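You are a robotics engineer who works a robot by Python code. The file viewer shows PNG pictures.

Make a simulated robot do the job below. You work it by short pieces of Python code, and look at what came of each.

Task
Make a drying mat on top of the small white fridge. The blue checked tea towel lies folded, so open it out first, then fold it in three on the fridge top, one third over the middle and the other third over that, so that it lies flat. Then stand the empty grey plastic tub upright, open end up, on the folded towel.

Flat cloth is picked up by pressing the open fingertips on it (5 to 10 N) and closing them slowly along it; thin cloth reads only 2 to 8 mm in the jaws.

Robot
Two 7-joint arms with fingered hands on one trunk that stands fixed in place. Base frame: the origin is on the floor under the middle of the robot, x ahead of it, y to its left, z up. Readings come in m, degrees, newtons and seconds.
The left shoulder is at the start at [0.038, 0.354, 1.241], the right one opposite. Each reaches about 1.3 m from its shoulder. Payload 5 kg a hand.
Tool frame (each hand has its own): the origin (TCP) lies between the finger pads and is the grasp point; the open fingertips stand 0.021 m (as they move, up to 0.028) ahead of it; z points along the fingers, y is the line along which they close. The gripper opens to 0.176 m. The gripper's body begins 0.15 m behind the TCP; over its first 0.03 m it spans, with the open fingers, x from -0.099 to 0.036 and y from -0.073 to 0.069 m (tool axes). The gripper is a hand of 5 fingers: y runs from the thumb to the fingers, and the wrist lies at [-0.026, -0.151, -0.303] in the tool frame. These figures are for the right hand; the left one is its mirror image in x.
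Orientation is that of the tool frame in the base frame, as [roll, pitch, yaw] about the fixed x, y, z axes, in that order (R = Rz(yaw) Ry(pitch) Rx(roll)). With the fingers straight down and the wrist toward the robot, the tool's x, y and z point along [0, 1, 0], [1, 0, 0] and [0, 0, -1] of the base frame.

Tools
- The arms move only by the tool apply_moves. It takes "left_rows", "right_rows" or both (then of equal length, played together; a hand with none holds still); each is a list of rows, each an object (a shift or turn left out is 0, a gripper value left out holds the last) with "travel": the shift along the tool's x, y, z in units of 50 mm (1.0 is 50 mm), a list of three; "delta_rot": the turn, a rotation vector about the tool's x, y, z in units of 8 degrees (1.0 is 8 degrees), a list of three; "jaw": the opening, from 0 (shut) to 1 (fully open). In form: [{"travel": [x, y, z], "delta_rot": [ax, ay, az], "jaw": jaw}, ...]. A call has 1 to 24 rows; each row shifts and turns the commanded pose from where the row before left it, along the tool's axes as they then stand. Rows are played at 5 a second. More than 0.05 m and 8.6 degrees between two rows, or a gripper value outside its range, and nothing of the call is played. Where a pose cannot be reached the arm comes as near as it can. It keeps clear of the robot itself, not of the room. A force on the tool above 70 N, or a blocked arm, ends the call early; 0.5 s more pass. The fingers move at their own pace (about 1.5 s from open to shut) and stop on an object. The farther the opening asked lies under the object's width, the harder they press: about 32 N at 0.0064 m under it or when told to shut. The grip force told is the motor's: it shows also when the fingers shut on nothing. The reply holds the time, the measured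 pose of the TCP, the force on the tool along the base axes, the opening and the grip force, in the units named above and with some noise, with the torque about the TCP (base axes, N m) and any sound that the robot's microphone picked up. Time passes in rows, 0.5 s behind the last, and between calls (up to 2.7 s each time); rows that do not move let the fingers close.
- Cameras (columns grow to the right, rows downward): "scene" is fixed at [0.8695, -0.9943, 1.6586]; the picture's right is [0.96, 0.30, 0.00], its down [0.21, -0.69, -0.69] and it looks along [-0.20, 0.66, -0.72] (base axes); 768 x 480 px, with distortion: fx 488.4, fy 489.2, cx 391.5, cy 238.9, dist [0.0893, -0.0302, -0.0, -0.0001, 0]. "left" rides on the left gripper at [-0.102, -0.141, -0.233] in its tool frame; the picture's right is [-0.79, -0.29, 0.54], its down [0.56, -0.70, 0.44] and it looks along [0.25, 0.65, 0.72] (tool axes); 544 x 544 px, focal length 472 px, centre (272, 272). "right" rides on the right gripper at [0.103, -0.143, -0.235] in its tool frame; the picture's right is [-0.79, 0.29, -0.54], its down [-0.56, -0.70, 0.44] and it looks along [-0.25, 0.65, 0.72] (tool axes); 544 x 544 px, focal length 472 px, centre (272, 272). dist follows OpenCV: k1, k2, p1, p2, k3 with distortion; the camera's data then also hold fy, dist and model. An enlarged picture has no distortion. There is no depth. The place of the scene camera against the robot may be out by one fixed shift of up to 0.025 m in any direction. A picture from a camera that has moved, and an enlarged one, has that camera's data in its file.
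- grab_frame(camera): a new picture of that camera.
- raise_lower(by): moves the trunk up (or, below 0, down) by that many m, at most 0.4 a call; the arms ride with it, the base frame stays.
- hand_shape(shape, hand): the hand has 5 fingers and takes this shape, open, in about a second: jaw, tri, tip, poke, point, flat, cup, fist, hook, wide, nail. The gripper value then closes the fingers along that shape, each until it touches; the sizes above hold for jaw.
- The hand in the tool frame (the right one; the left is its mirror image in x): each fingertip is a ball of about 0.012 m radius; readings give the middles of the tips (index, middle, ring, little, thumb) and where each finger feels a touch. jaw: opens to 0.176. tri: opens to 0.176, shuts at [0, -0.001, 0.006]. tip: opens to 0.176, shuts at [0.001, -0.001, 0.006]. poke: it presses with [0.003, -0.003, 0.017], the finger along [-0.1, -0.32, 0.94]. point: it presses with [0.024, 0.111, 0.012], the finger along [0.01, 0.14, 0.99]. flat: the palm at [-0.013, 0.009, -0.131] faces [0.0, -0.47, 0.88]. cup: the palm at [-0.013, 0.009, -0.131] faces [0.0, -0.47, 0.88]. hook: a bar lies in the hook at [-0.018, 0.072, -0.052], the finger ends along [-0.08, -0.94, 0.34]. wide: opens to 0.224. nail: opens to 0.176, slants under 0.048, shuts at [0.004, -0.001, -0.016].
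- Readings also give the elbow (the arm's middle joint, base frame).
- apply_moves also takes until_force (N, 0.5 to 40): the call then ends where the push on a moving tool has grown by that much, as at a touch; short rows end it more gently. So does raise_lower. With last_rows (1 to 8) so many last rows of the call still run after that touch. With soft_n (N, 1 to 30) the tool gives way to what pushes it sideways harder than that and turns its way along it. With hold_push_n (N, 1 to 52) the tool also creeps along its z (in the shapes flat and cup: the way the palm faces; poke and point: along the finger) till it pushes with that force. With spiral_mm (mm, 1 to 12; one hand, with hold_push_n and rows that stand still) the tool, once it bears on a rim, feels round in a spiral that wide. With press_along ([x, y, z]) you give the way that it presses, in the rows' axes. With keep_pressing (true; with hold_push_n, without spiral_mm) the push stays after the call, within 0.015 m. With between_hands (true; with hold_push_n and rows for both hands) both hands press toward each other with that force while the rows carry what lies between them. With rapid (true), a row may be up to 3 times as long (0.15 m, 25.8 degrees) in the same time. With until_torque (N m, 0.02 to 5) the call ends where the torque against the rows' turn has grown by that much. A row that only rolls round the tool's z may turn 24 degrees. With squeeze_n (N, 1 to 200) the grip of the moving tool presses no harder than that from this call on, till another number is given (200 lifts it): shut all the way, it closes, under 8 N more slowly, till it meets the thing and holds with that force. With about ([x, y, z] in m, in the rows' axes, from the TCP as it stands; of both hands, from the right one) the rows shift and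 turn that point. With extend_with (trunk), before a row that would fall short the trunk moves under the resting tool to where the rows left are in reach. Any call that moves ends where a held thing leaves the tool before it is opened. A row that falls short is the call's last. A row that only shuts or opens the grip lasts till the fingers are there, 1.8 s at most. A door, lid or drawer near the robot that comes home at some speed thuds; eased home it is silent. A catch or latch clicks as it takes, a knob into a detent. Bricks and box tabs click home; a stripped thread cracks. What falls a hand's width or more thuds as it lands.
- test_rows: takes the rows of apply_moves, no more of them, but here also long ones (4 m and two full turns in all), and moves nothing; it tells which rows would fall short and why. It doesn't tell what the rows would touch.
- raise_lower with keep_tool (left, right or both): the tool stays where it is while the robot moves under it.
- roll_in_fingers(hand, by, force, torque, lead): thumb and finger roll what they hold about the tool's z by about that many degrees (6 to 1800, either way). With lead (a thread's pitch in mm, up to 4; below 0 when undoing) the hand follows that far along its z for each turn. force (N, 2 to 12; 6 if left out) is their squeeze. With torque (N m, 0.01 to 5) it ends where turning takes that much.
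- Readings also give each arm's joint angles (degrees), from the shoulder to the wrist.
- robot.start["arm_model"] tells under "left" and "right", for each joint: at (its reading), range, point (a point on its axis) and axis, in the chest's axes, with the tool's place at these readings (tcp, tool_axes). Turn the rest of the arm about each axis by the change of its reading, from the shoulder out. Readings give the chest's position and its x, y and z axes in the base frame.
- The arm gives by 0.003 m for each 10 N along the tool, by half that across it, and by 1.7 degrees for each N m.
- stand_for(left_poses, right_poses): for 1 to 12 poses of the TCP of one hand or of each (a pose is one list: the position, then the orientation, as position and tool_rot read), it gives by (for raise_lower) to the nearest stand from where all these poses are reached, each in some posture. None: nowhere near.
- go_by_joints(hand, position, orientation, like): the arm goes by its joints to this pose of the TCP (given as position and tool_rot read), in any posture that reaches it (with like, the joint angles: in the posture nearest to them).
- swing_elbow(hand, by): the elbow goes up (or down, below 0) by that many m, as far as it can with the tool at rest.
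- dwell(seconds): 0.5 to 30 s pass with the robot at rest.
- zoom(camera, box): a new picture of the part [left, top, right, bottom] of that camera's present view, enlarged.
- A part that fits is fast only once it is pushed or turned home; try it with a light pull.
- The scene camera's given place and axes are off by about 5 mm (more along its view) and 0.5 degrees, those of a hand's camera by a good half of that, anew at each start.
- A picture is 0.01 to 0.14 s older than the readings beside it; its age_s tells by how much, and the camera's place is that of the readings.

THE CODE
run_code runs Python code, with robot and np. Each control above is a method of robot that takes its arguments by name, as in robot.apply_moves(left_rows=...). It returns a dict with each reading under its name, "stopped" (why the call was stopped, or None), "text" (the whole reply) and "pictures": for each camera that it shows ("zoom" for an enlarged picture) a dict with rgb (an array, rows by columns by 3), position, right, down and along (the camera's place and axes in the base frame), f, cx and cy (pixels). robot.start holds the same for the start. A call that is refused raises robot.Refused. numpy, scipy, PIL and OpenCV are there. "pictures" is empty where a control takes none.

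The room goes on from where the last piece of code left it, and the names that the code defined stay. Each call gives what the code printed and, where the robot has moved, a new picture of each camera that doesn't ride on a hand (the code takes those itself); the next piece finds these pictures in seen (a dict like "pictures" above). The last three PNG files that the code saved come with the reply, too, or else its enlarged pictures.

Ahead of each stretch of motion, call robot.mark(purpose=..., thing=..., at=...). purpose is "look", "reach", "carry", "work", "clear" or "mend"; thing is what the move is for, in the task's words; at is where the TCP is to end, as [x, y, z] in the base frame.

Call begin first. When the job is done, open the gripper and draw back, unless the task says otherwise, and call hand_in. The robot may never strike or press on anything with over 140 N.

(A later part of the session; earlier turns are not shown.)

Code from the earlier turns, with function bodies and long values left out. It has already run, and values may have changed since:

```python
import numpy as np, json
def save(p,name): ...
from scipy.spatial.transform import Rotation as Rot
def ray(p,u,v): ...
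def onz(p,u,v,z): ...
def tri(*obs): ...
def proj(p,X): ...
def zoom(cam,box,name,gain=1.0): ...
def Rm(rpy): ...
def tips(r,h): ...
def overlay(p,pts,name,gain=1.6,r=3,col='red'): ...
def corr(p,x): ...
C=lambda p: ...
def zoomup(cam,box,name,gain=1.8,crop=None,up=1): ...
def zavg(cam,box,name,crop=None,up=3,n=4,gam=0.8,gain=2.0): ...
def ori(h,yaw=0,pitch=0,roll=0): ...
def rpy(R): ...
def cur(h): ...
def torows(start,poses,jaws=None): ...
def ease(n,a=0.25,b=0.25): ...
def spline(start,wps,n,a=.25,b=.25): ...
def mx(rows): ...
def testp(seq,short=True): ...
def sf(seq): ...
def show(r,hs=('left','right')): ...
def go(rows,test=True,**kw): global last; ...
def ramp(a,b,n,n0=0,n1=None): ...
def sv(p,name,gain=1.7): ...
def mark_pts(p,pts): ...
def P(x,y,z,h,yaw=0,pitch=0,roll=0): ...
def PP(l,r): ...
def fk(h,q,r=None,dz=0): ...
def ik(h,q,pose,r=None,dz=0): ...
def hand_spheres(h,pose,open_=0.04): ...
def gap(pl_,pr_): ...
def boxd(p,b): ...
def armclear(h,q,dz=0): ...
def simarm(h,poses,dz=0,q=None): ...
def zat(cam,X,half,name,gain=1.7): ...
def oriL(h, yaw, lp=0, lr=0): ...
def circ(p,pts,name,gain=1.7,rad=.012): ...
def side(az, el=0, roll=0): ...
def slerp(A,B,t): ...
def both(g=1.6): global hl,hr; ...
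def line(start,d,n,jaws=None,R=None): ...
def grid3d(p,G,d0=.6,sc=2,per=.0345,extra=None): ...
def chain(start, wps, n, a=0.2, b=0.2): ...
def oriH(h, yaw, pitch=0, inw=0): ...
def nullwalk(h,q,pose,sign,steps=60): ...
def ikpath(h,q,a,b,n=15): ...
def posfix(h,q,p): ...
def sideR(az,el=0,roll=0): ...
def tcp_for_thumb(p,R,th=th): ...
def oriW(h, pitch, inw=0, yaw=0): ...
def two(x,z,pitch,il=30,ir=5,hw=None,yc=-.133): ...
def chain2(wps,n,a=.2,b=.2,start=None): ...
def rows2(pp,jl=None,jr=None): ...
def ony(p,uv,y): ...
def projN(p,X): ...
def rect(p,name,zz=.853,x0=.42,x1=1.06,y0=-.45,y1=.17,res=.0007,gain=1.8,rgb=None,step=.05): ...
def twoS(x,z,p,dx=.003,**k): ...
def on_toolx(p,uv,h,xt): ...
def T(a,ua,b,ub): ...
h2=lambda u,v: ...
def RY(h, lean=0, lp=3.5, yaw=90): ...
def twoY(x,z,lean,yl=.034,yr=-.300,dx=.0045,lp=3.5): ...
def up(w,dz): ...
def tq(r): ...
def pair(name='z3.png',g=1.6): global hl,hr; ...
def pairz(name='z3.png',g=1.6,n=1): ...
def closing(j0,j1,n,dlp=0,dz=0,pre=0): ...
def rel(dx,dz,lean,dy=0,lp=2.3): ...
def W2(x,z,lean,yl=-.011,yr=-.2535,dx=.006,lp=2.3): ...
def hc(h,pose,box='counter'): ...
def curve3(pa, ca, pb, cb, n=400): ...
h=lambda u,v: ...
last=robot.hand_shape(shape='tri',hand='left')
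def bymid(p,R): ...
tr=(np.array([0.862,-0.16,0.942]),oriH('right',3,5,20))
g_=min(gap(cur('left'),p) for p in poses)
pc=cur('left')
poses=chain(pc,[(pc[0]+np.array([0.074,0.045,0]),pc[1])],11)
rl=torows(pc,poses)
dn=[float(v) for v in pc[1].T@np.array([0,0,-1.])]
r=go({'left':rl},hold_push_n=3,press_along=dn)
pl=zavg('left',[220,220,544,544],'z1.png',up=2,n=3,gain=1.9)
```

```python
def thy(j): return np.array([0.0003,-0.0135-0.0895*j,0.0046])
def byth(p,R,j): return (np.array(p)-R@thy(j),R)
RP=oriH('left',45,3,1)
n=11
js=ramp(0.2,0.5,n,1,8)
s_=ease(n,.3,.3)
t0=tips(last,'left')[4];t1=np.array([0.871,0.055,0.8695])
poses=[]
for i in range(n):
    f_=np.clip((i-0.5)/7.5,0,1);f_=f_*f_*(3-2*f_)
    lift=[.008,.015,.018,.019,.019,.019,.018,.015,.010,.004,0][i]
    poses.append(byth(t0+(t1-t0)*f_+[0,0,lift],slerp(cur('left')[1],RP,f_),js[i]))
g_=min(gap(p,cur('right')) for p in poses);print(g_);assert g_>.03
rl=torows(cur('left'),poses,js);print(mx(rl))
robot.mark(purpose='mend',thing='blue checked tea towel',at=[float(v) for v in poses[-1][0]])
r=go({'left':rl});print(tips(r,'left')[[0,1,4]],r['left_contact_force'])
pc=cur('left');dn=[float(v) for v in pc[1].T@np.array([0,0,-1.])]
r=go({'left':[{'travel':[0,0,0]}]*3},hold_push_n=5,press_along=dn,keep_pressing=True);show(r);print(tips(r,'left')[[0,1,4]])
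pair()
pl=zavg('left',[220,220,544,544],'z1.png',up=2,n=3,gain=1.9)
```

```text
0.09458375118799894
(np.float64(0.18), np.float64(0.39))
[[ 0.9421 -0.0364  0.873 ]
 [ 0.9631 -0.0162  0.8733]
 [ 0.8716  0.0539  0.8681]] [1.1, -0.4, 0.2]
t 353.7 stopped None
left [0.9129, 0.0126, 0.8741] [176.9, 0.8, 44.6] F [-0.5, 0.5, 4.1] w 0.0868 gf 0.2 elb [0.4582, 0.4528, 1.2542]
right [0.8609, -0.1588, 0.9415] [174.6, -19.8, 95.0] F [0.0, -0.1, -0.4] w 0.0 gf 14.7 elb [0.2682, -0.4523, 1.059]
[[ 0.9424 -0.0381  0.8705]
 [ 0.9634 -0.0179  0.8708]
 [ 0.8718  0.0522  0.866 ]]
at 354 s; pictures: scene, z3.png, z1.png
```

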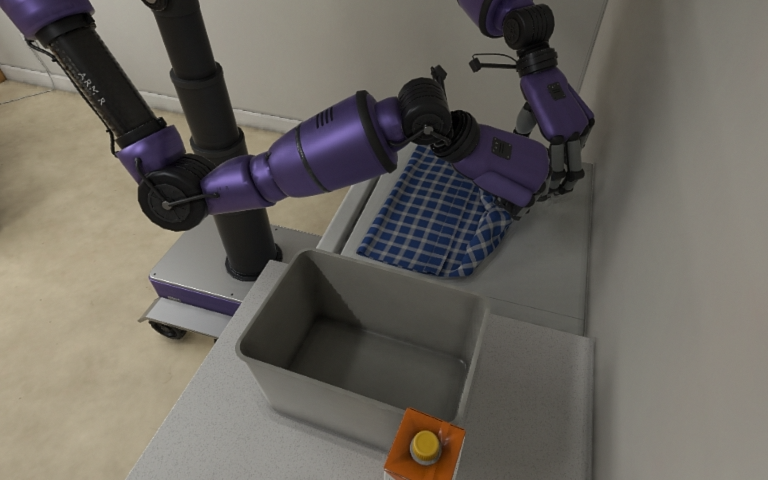

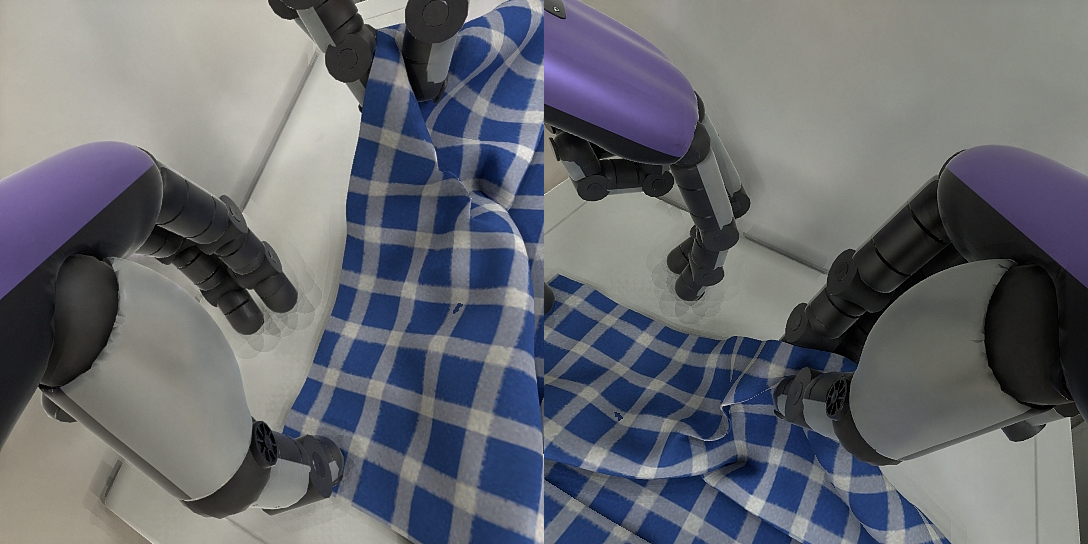

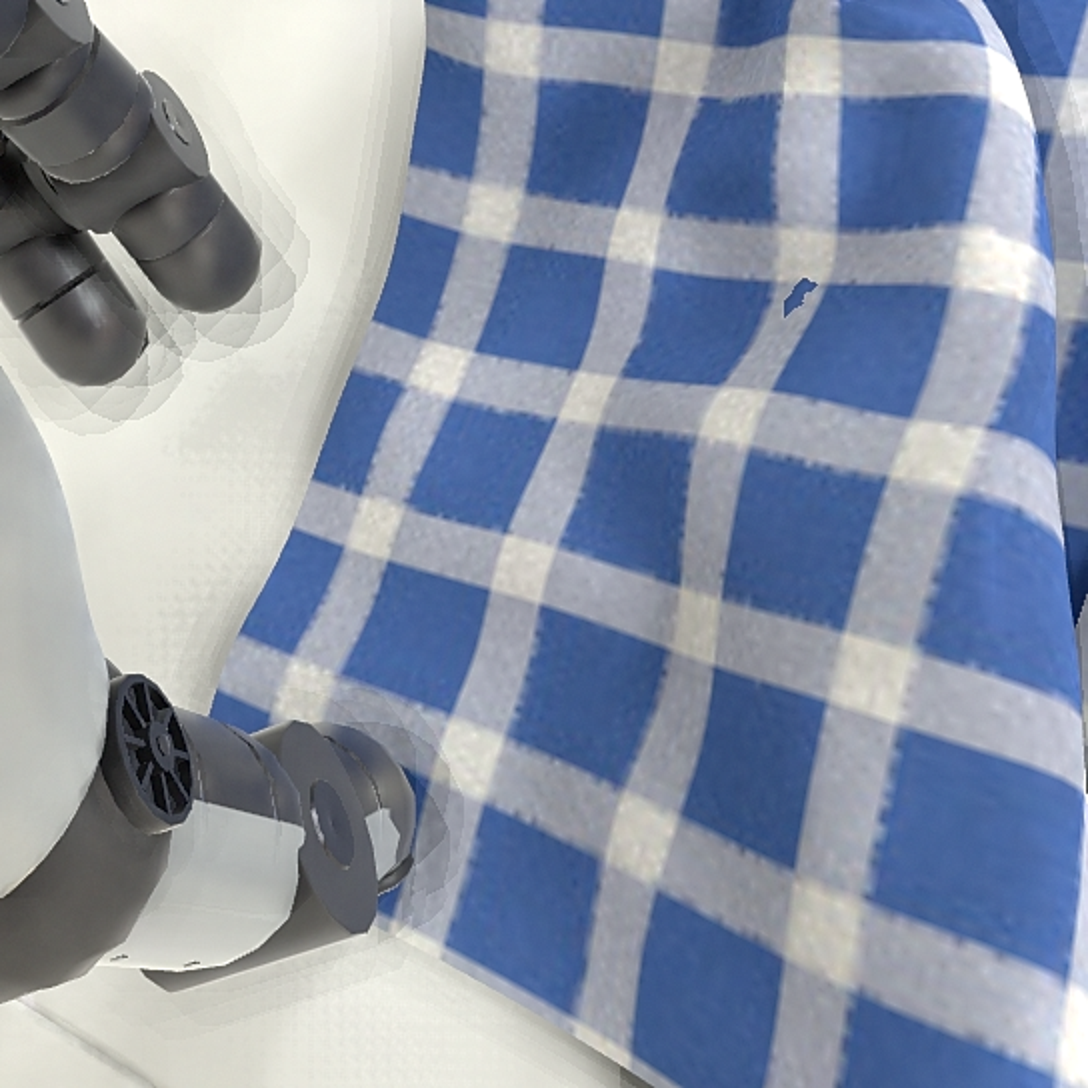

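```python
tr=(np.array([0.860,-0.156,1.006]),oriH('right',3,5,20))
poses=chain(cur('right'),[tr],13,.2,.4)
g_=min(gap(cur('left'),p) for p in poses);print(g_);assert g_>.03
robot.mark(purpose='mend',thing='blue checked tea towel',at=[0.86,-0.156,1.006])
r=go({'right':torows(cur('right'),poses)},until_force=2.5);show(r);print(tips(r,'left')[[0,1,4]])
pair()
pl=zavg('left',[190,170,510,490],'z1.png',up=2,n=3,gain=1.9)
pr=zavg('right',[0,220,270,490],'z2.png',up=2,n=3,gain=1.9)
```

```text
0.09290585201291582
t 357.2 stopped None
left [0.9134, 0.0127, 0.8742] [177.2, 0.7, 44.5] F [-0.1, -1.3, 5.3] w 0.0886 gf 0.0 elb [0.4588, 0.4534, 1.2551]
right [0.8602, -0.156, 1.0075] [174.6, -20.3, 94.8] F [-0.2, 0.2, -0.1] w 0.0 gf 15.0 elb [0.29, -0.4506, 1.0695]
[[ 0.9428 -0.038   0.8702]
 [ 0.9638 -0.0178  0.8706]
 [ 0.8724  0.0524  0.8664]]
at 358 s; pictures: scene, z3.png, z1.png, z2.png
```

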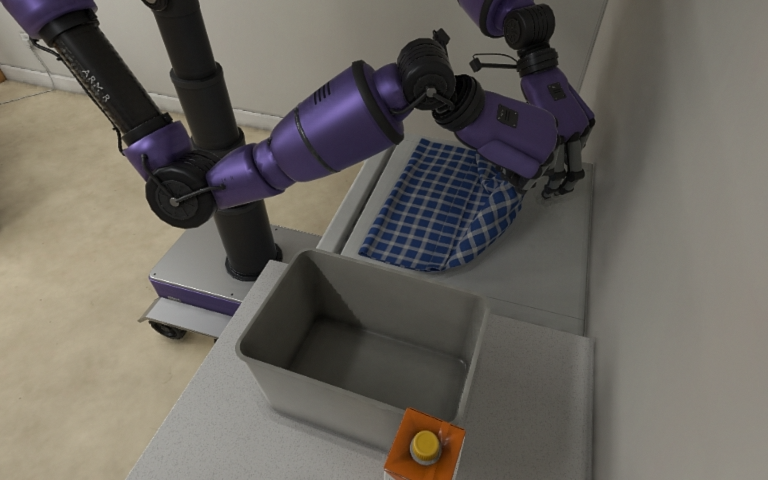

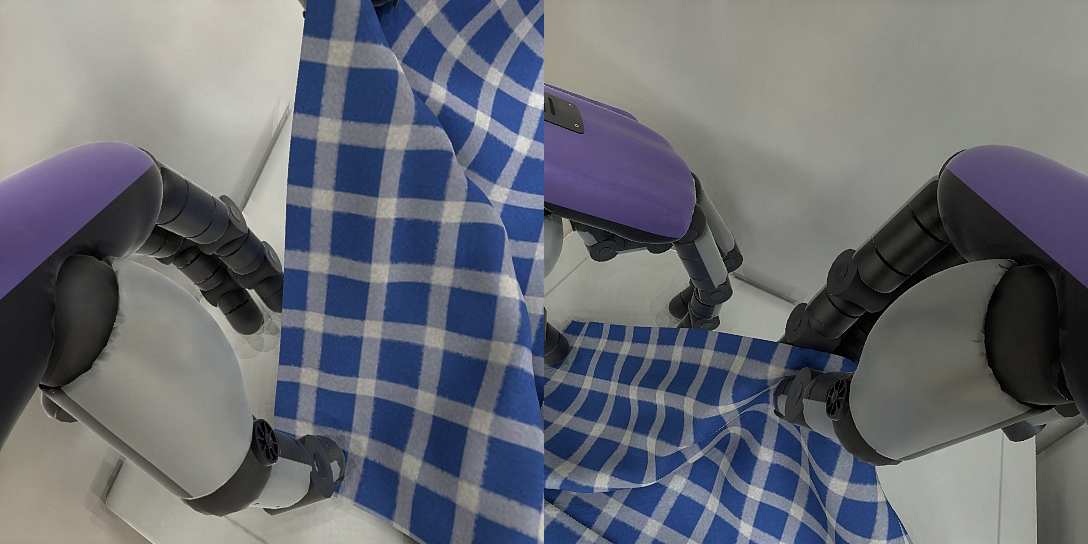

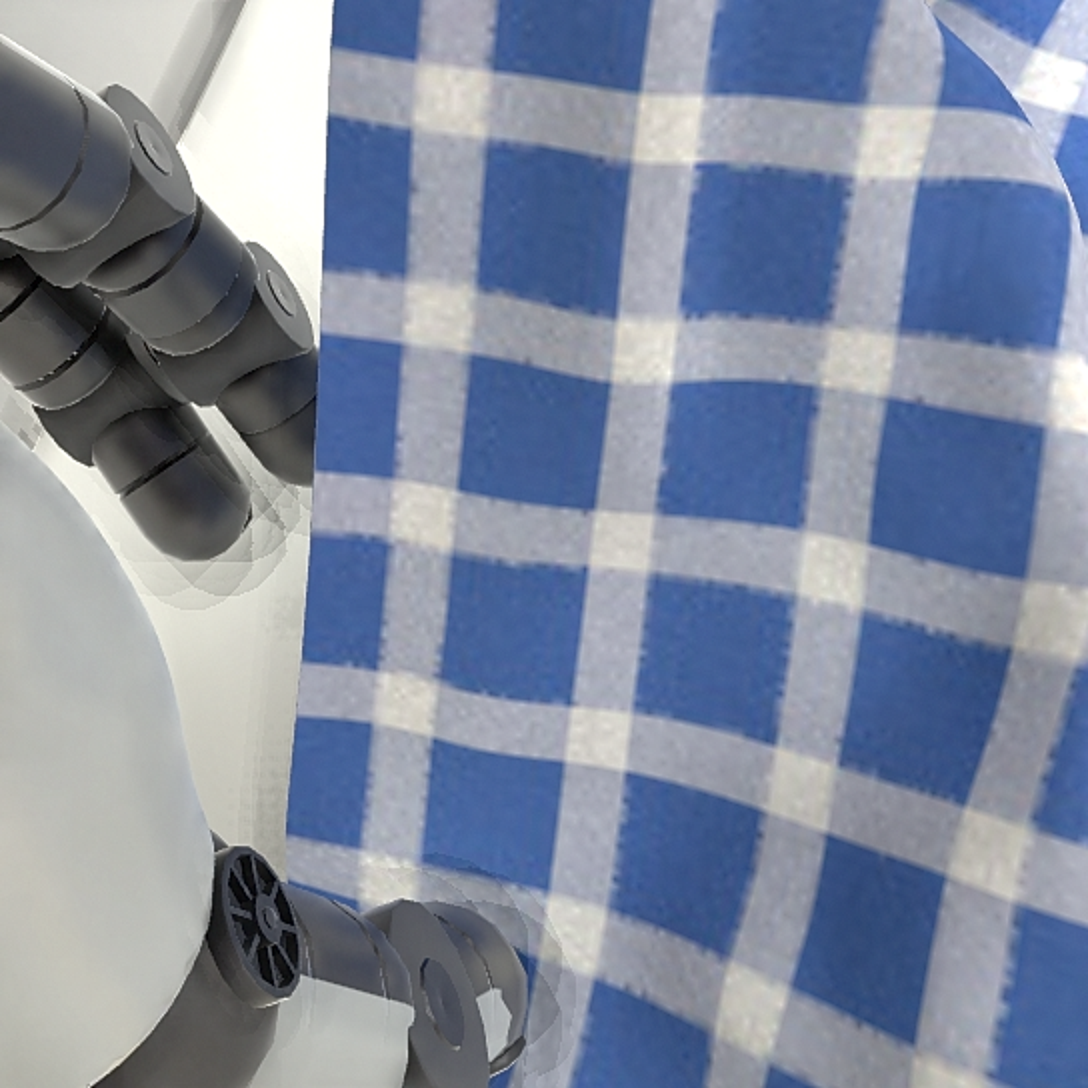

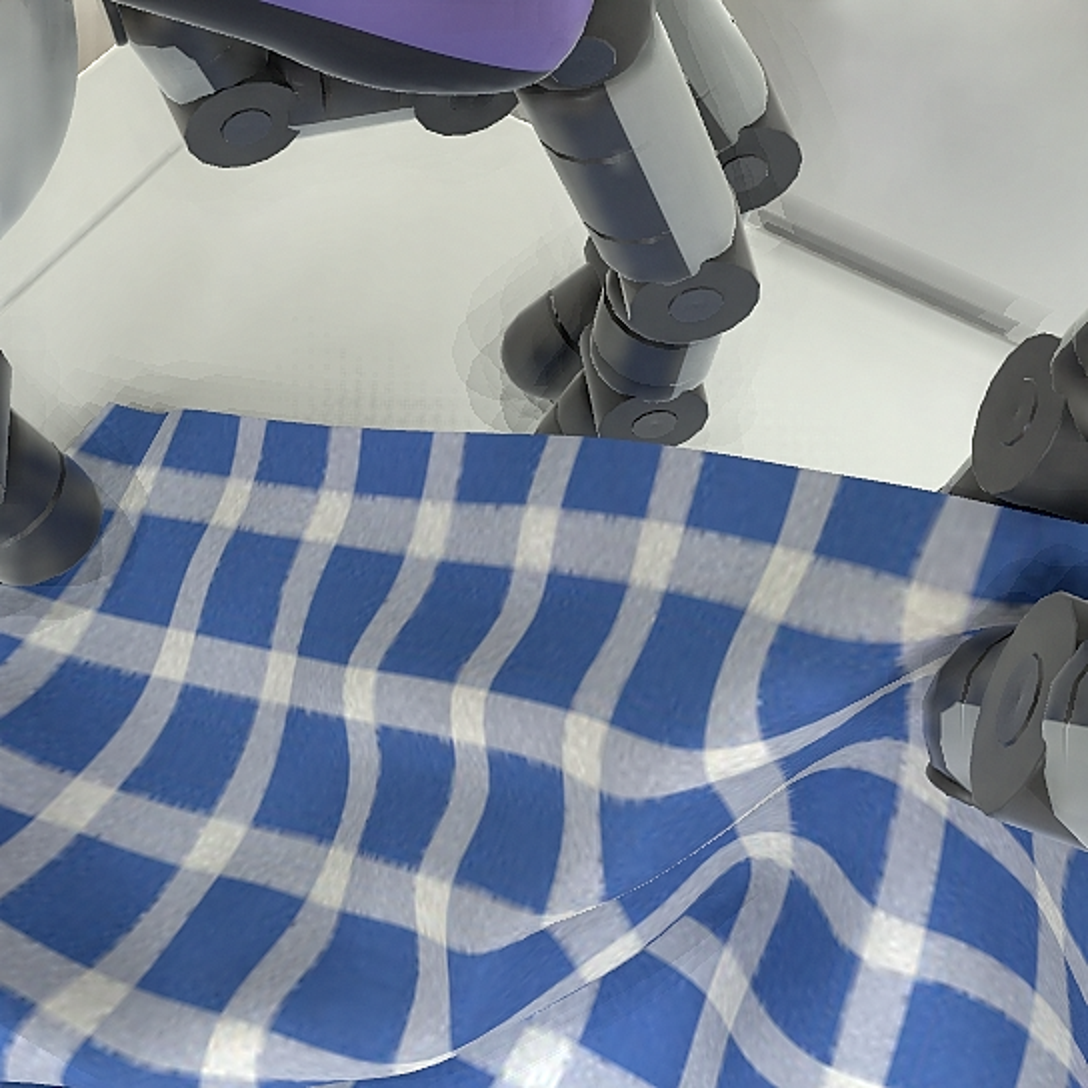

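```python
for nm,a,b in [('e1',(288,858),(175,411)),('e2',(299,690),(253,418)),('e3',(313,503),(346,427)),('e4',(321,305),(448,433)),('e5',(330,82),(563,436)),('s1r1',(388,880),(140,483)),('s2r1',(407,703),(230,500)),('s3r1',(420,517),(325,517)),('s4r1',(438,317),(428,530)),('s2r2',(598,738),(175,655)),('s3r2',(623,540),(277,678)),('s4r2',(645,350),(358,695)),('s3r3',(832,570),(215,850))]:
    print(nm,T(pl,h(*a),pr,h(*b)))
print('middle',T(pl,h(190,500),pr,h(545,352)),'DIP',T(pl,h(282,292),pr,h(655,425)))
```

```text
e1 (array([0.9065, 0.0408, 0.8697]), np.float64(0.0005))
e2 (array([0.9014, 0.0163, 0.8903]), np.float64(0.0002))
e3 (array([ 0.8968, -0.0095,  0.9104]), np.float64(0.0002))
e4 (array([ 0.893 , -0.0347,  0.9307]), np.float64(0.0002))
e5 (array([ 0.8886, -0.0605,  0.9528]), np.float64(0.0))
s1r1 (array([0.8902, 0.038 , 0.8639]), np.float64(0.001))
s2r1 (array([0.8865, 0.0119, 0.8815]), np.float64(0.0004))
s3r1 (array([ 0.8829, -0.0139,  0.9002]), np.float64(0.001))
s4r1 (array([ 0.8785, -0.0396,  0.9203]), np.float64(0.0009))
s2r2 (array([0.8593, 0.0059, 0.866 ]), np.float64(0.0013))
s3r2 (array([ 0.8555, -0.0213,  0.8852]), np.float64(0.0014))
s4r2 (array([ 0.8495, -0.0436,  0.9075]), np.float64(0.0016))
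s3r3 (array([ 0.8273, -0.0274,  0.871 ]), np.float64(0.003))
middle (array([ 0.9632, -0.0187,  0.8683]), np.float64(0.0004)) DIP (array([ 0.9419, -0.0575,  0.89  ]), np.float64(0.0001))
at 358 s; pictures: none, as the robot has not moved
```

```python
pc=cur('left');t0=pc[0]+pc[1]@thy(0.5)
n=12
js=[0.5-0.4*e for e in ease(n,.15,.3)]
Rb=Rot.from_euler('z',-6,degrees=True).as_matrix()@pc[1]
poses=[byth(t0,slerp(pc[1],Rb,min(1,(i+1)/6)),js[i]) for i in range(n)]
g_=min(gap(p,cur('right')) for p in poses);print(g_);assert g_>.03
# fingers answer sooner than the arm: ask for each opening one row later
rl=torows(pc,poses+[poses[-1]],[0.5]+js)
dn=[float(v) for v in pc[1].T@np.array([0,0,-1.])]
robot.mark(purpose='mend',thing='blue checked tea towel',at=[0.88,0.043,0.873])
r=go({'left':rl},hold_push_n=5,press_along=dn,squeeze_n=12);show(r);print(tips(r,'left')[[0,1,4]])
pair()
pl=zavg('left',[200,220,450,470],'z1.png',up=2,n=3,gain=1.9)
pr=zavg('right',[0,250,200,450],'z2.png',up=2,n=3,gain=1.9)
```

```text
0.101249026205524
t 360.7 stopped None
left [0.8854, 0.0386, 0.872] [176.7, 0.5, 38.7] F [-0.9, -0.7, -0.1] w 0.0207 gf 12.1 elb [0.4459, 0.489, 1.2505]
right [0.8606, -0.1561, 1.0072] [174.6, -20.3, 94.8] F [-0.1, 0.2, -0.2] w 0.0 gf 14.7 elb [0.29, -0.4506, 1.0695]
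[[0.8853 0.0161 0.8669]
 [0.9091 0.0343 0.8677]
 [0.8739 0.0504 0.8681]]
at 362 s; pictures: scene, z3.png, z1.png, z2.png
```

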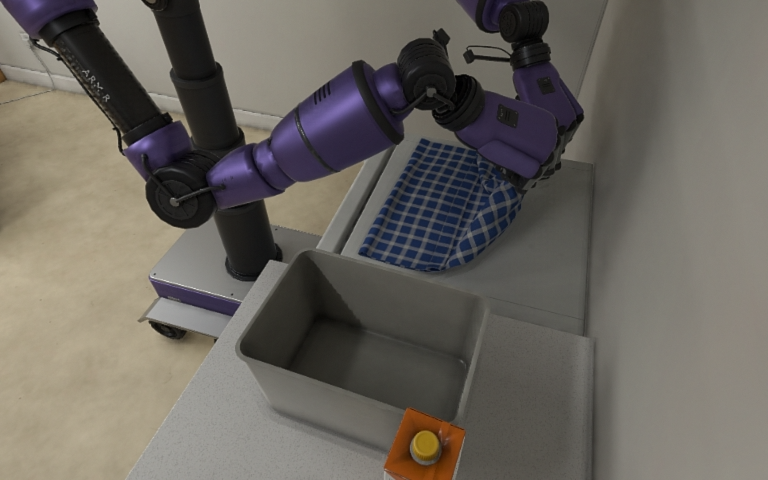

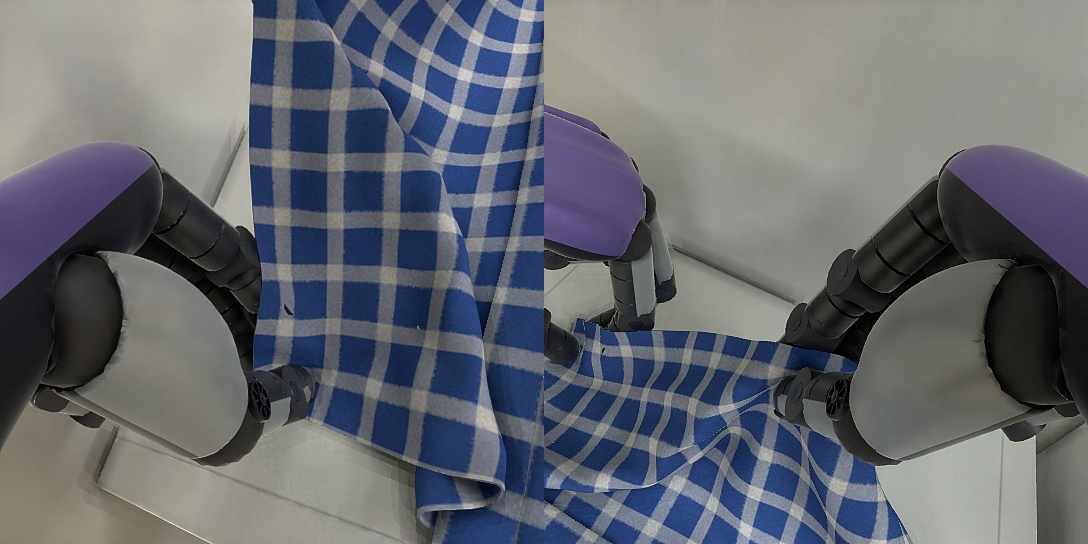

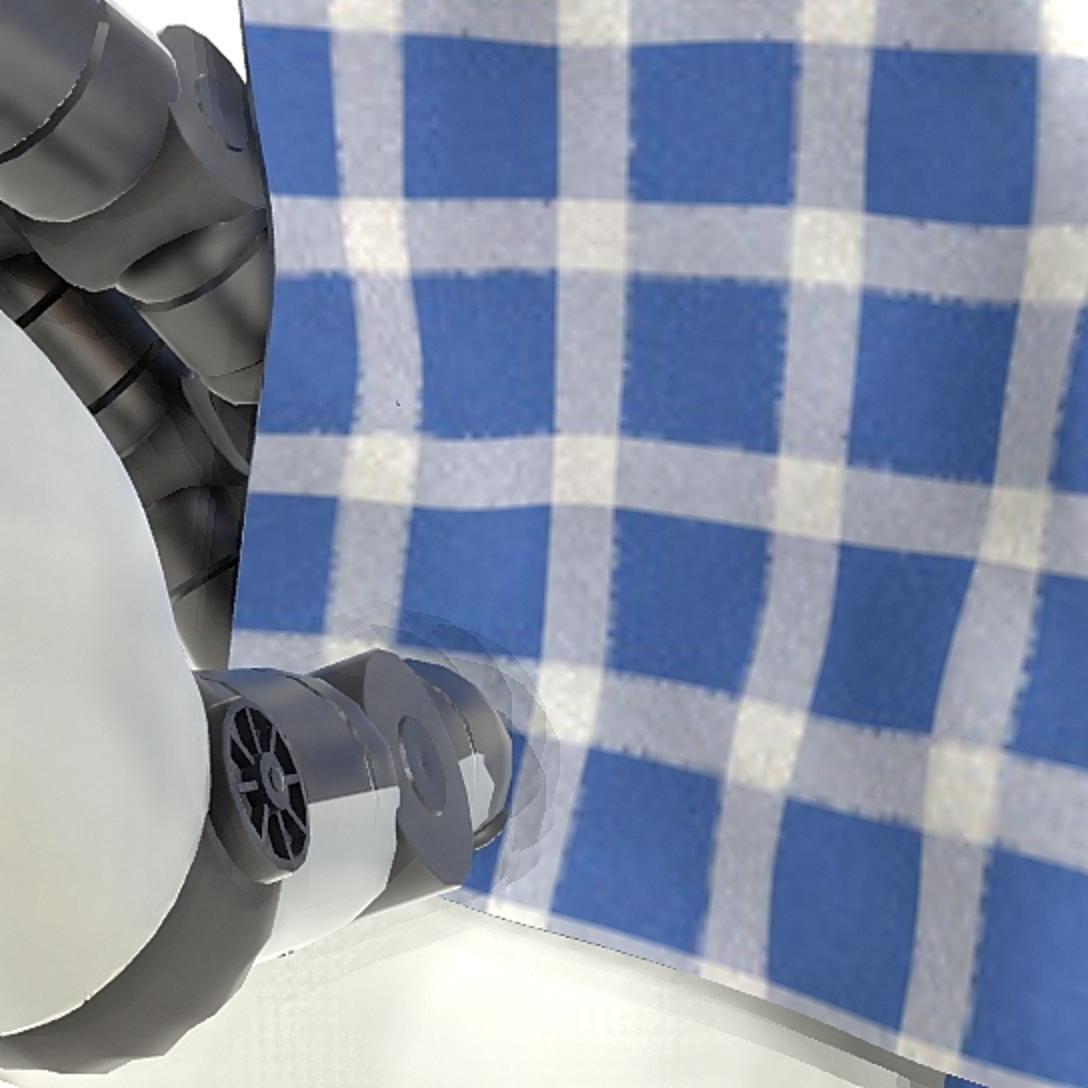

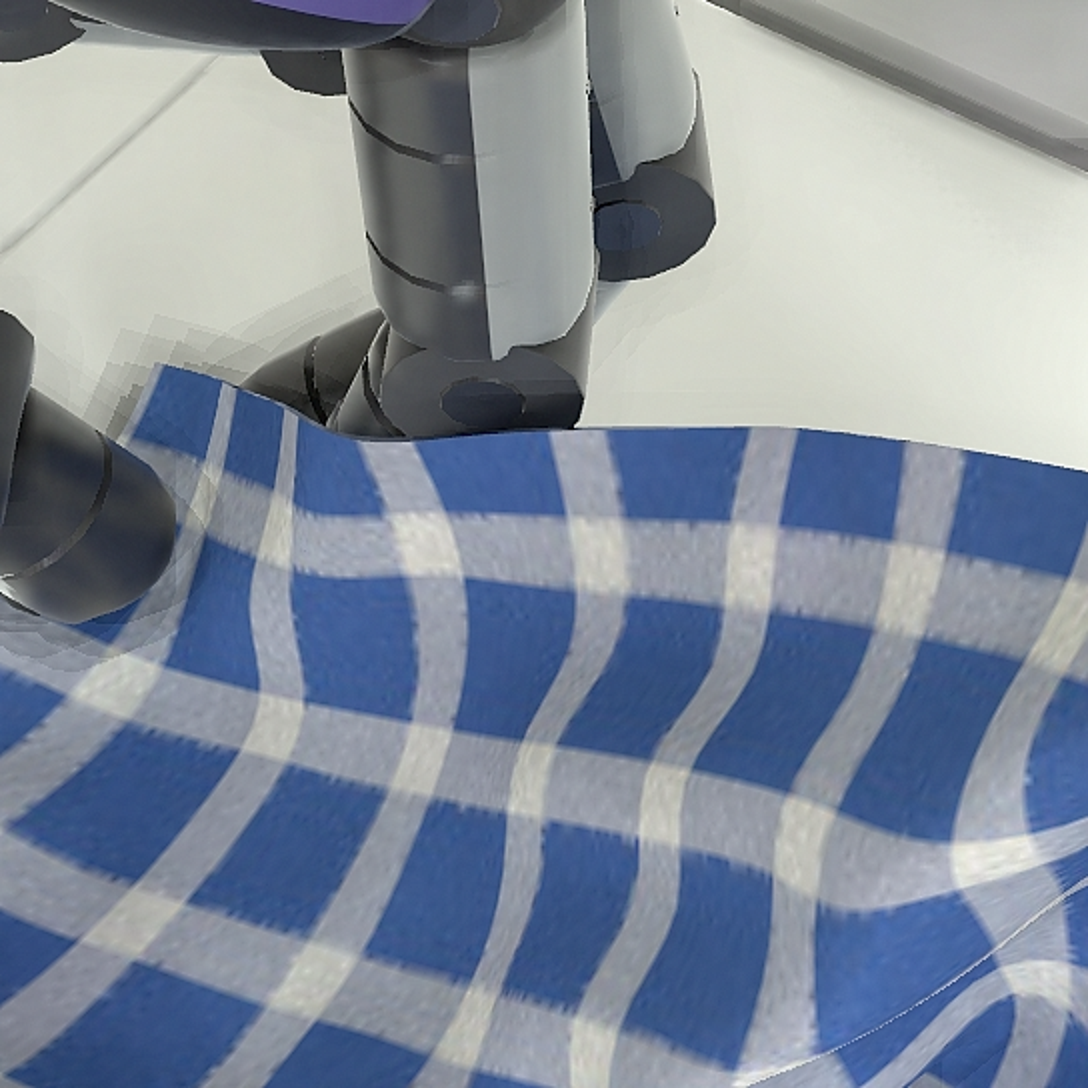

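```python
pc=cur('left');t0=pc[0]+pc[1]@thy(0.1)
n=6
js=[0.1-0.1*e for e in ease(n,.15,.2)]
Rb=oriH('left',40,4.5,1)
poses=[byth(t0+[0,0,-0.001*min(1,i)],slerp(pc[1],Rb,min(1,(i+1)/6)),js[i]) for i in range(n)]
rl=torows(pc,poses+[poses[-1]]*3,[0.1]+js+[0,0])
r=go({'left':rl},squeeze_n=16);show(r);print(tips(r,'left')[[0,1,4]],r['left_fingertips'])
pair()
pl=zavg('left',[200,220,450,470],'z1.png',up=2,n=3,gain=1.9)
pr=zavg('right',[0,250,200,450],'z2.png',up=2,n=3,gain=1.9)
```

```text
t 363.9 stopped None
left [0.881, 0.0467, 0.8707] [175.5, 1.1, 50.0] F [-0.3, 0.6, 0.2] w 0.0079 gf 16.2 elb [0.4334, 0.508, 1.2349]
right [0.8606, -0.1562, 1.0071] [174.6, -20.3, 94.8] F [-0.1, 0.3, -1.2] w 0.0 gf 14.7 elb [0.29, -0.4506, 1.0695]
[[0.8809 0.0294 0.867 ]
 [0.8991 0.0511 0.8674]
 [0.8754 0.0537 0.868 ]] [[-0.0132, 0.0107, 0.0048], [0.0151, 0.0108, 0.0039], [0.0437, -0.0067, -0.1133], [0.0657, -0.0094, -0.123], [0.0018, -0.009, 0.002]]
at 367 s; pictures: scene, z3.png, z1.png, z2.png
```

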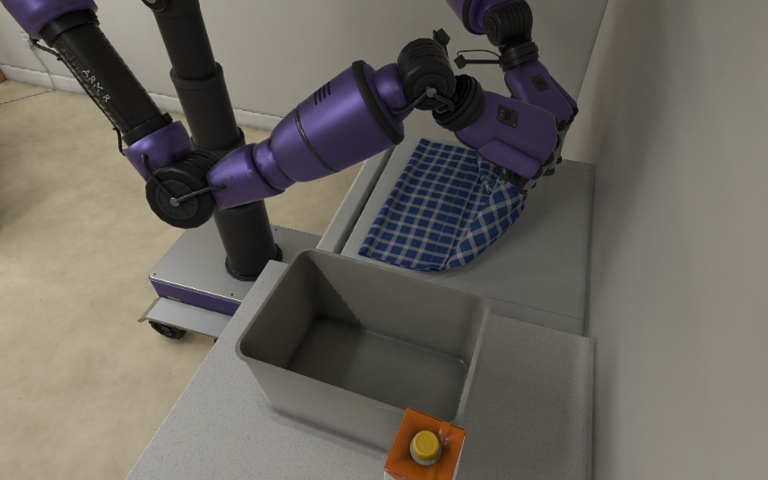

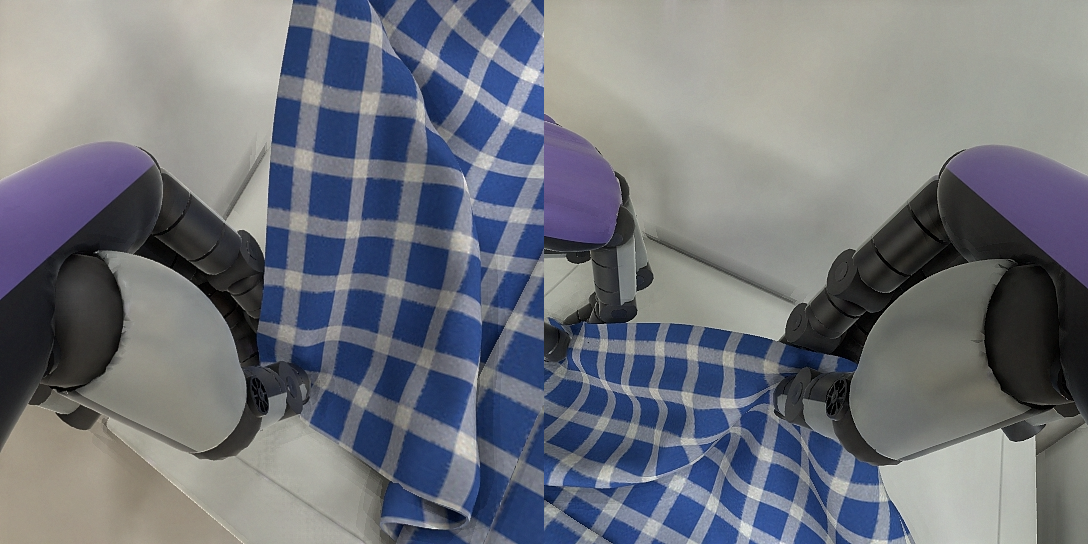

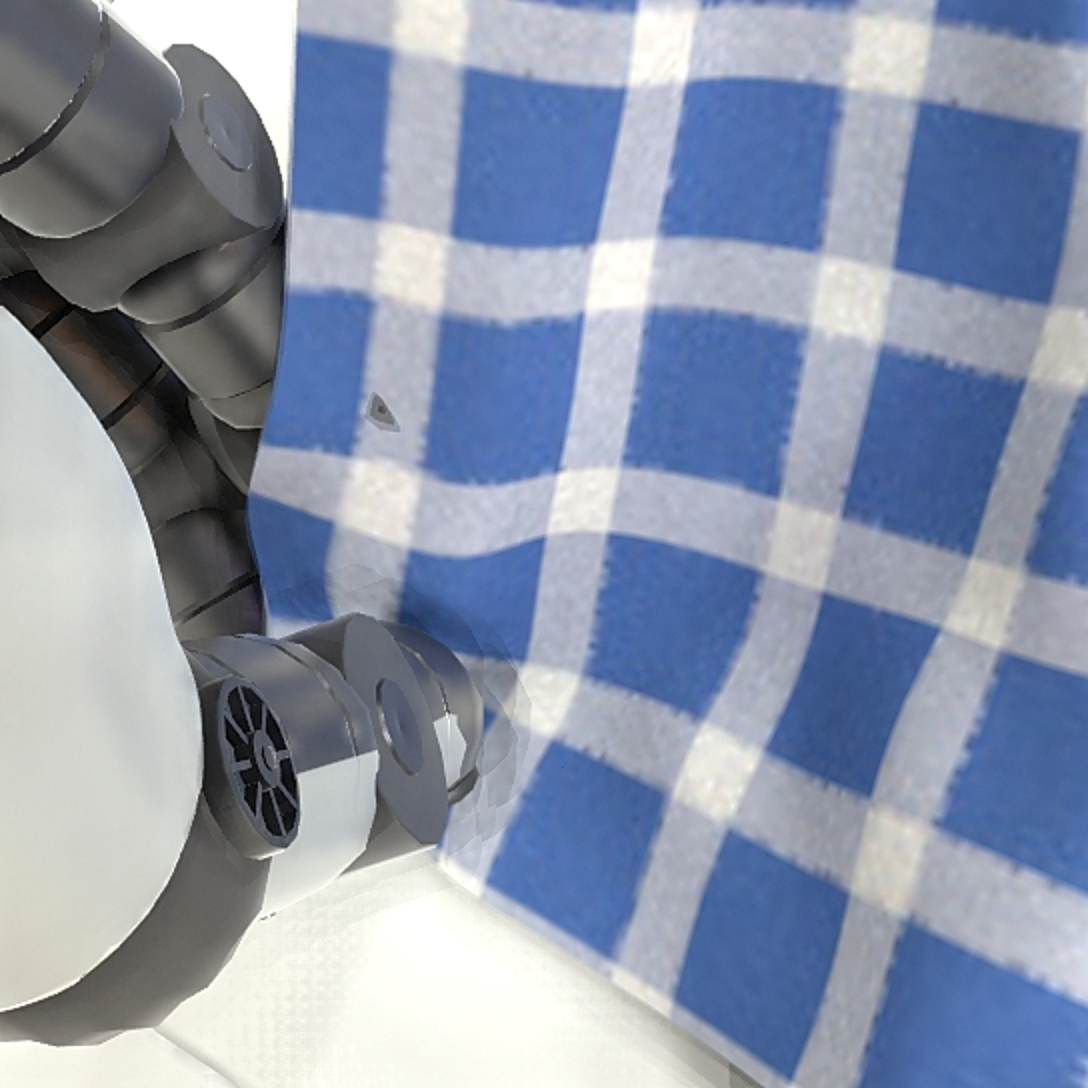

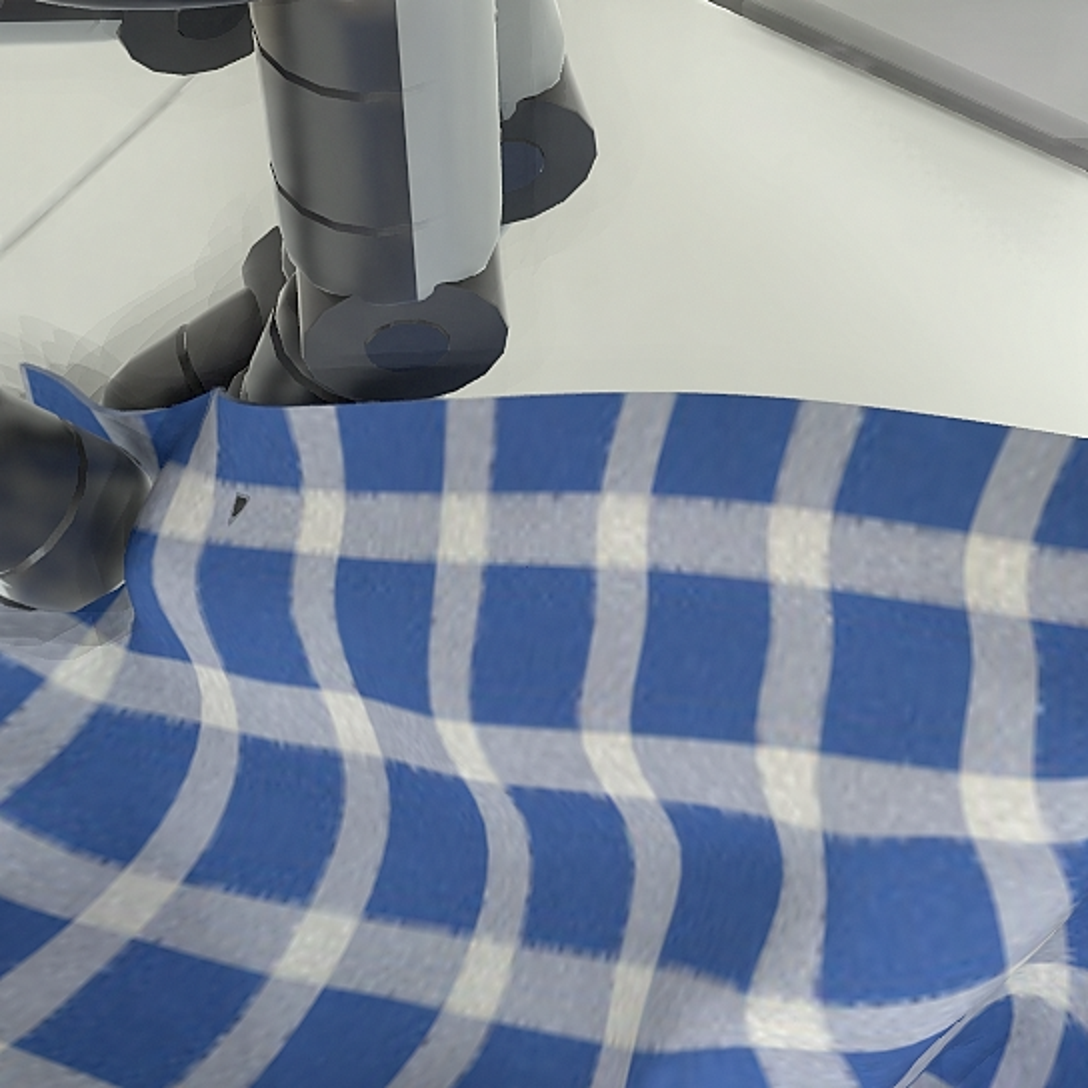

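```python
RLc=oriH('left',6,5,8);RRc=oriH('right',-2,5,12)
WL=(np.array([0.808,0.080,1.015]),RLc);WR=(np.array([0.793,-0.162,1.015]),RRc)
pp=chain2([{'left':(np.array([0.865,0.062,0.935]),slerp(cur('left')[1],RLc,.4)),'right':(np.array([0.835,-0.158,1.008]),slerp(cur('right')[1],RRc,.4))},{'left':WL,'right':WR}],16)
print([round(float(np.linalg.norm(a[0]-b[0])),3) for a,b in zip(pp['left'],pp['right'])],np.linalg.norm(cur('left')[0]-cur('right')[0]))
print(min(gap(a,b) for a,b in zip(pp['left'],pp['right'])))
rows=rows2(pp);print(mx(rows['left']))
q=simarm('right',pp['right']+[(np.array([0.785,y,1.015]),RRc) for y in np.linspace(-.17,-.325,8)])
print(robot.test_rows(left_rows=rows['left'],right_rows=rows['right'])['text'][:100])
```

```text
[0.245, 0.243, 0.24, 0.237, 0.235, 0.234, 0.234, 0.234, 0.234, 0.235, 0.236, 0.238, 0.239, 0.241, 0.242, 0.242] 0.24533554573277802
0.056914119174815155
(np.float64(0.27), np.float64(0.33))
right q [ 22.  24. -13. 110.  25. -80.  27.] err 0.0 elbow [ 0.2293 -0.5486  1.0645] {'tub': 0.085, 'counter': 0.1, 'wall': 0.108, 'carton': 0.304}
every row is in reach
left fingertips at the last pose, as now bent (base frame): [[0.818, 0.064, 1.
at 370 s; pictures: scene
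```

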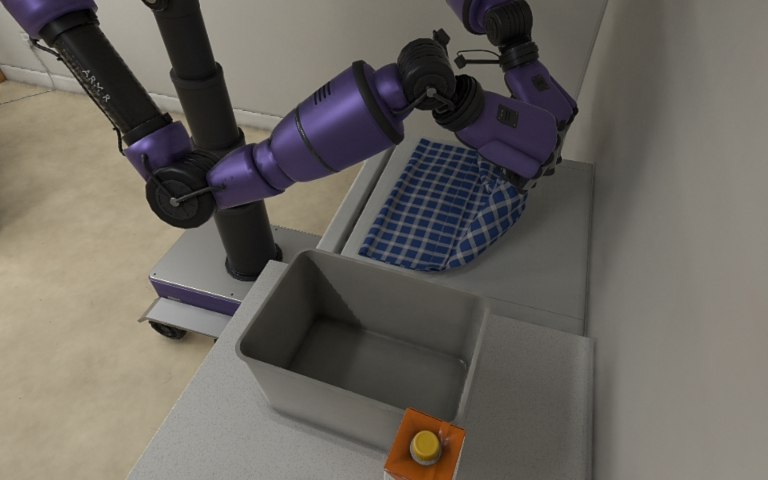

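```python
robot.mark(purpose='work',thing='blue checked tea towel',at=[0.808,0.080,1.015])
r=go(rows,test=False);show(r);print(r['left_fingertips'])
pair()
pl=zavg('left',[200,220,450,470],'z1.png',up=2,n=3,gain=1.9)
ps=C(zavg('scene',[350,115,530,285],'z2.png',up=2,n=5,gain=1.8))
```

```text
t 373.8 stopped None
left [0.8082, 0.0798, 1.0142] [174.6, 7.8, 83.4] F [0.5, -0.8, -0.5] w 0.0076 gf 16.7 elb [0.3999, 0.5646, 1.2282]
right [0.7934, -0.1629, 1.0147] [175.2, -11.9, 89.1] F [0.5, 0.9, 0.1] w 0.0 gf 14.9 elb [0.2663, -0.4473, 1.0527]
[[-0.0132, 0.0107, 0.0048], [0.0151, 0.0108, 0.0039], [0.0439, -0.007, -0.1154], [0.0657, -0.0094, -0.123], [0.0005, -0.0095, 0.0025]]
at 378 s; pictures: scene, z3.png, z1.png, z2.png
```

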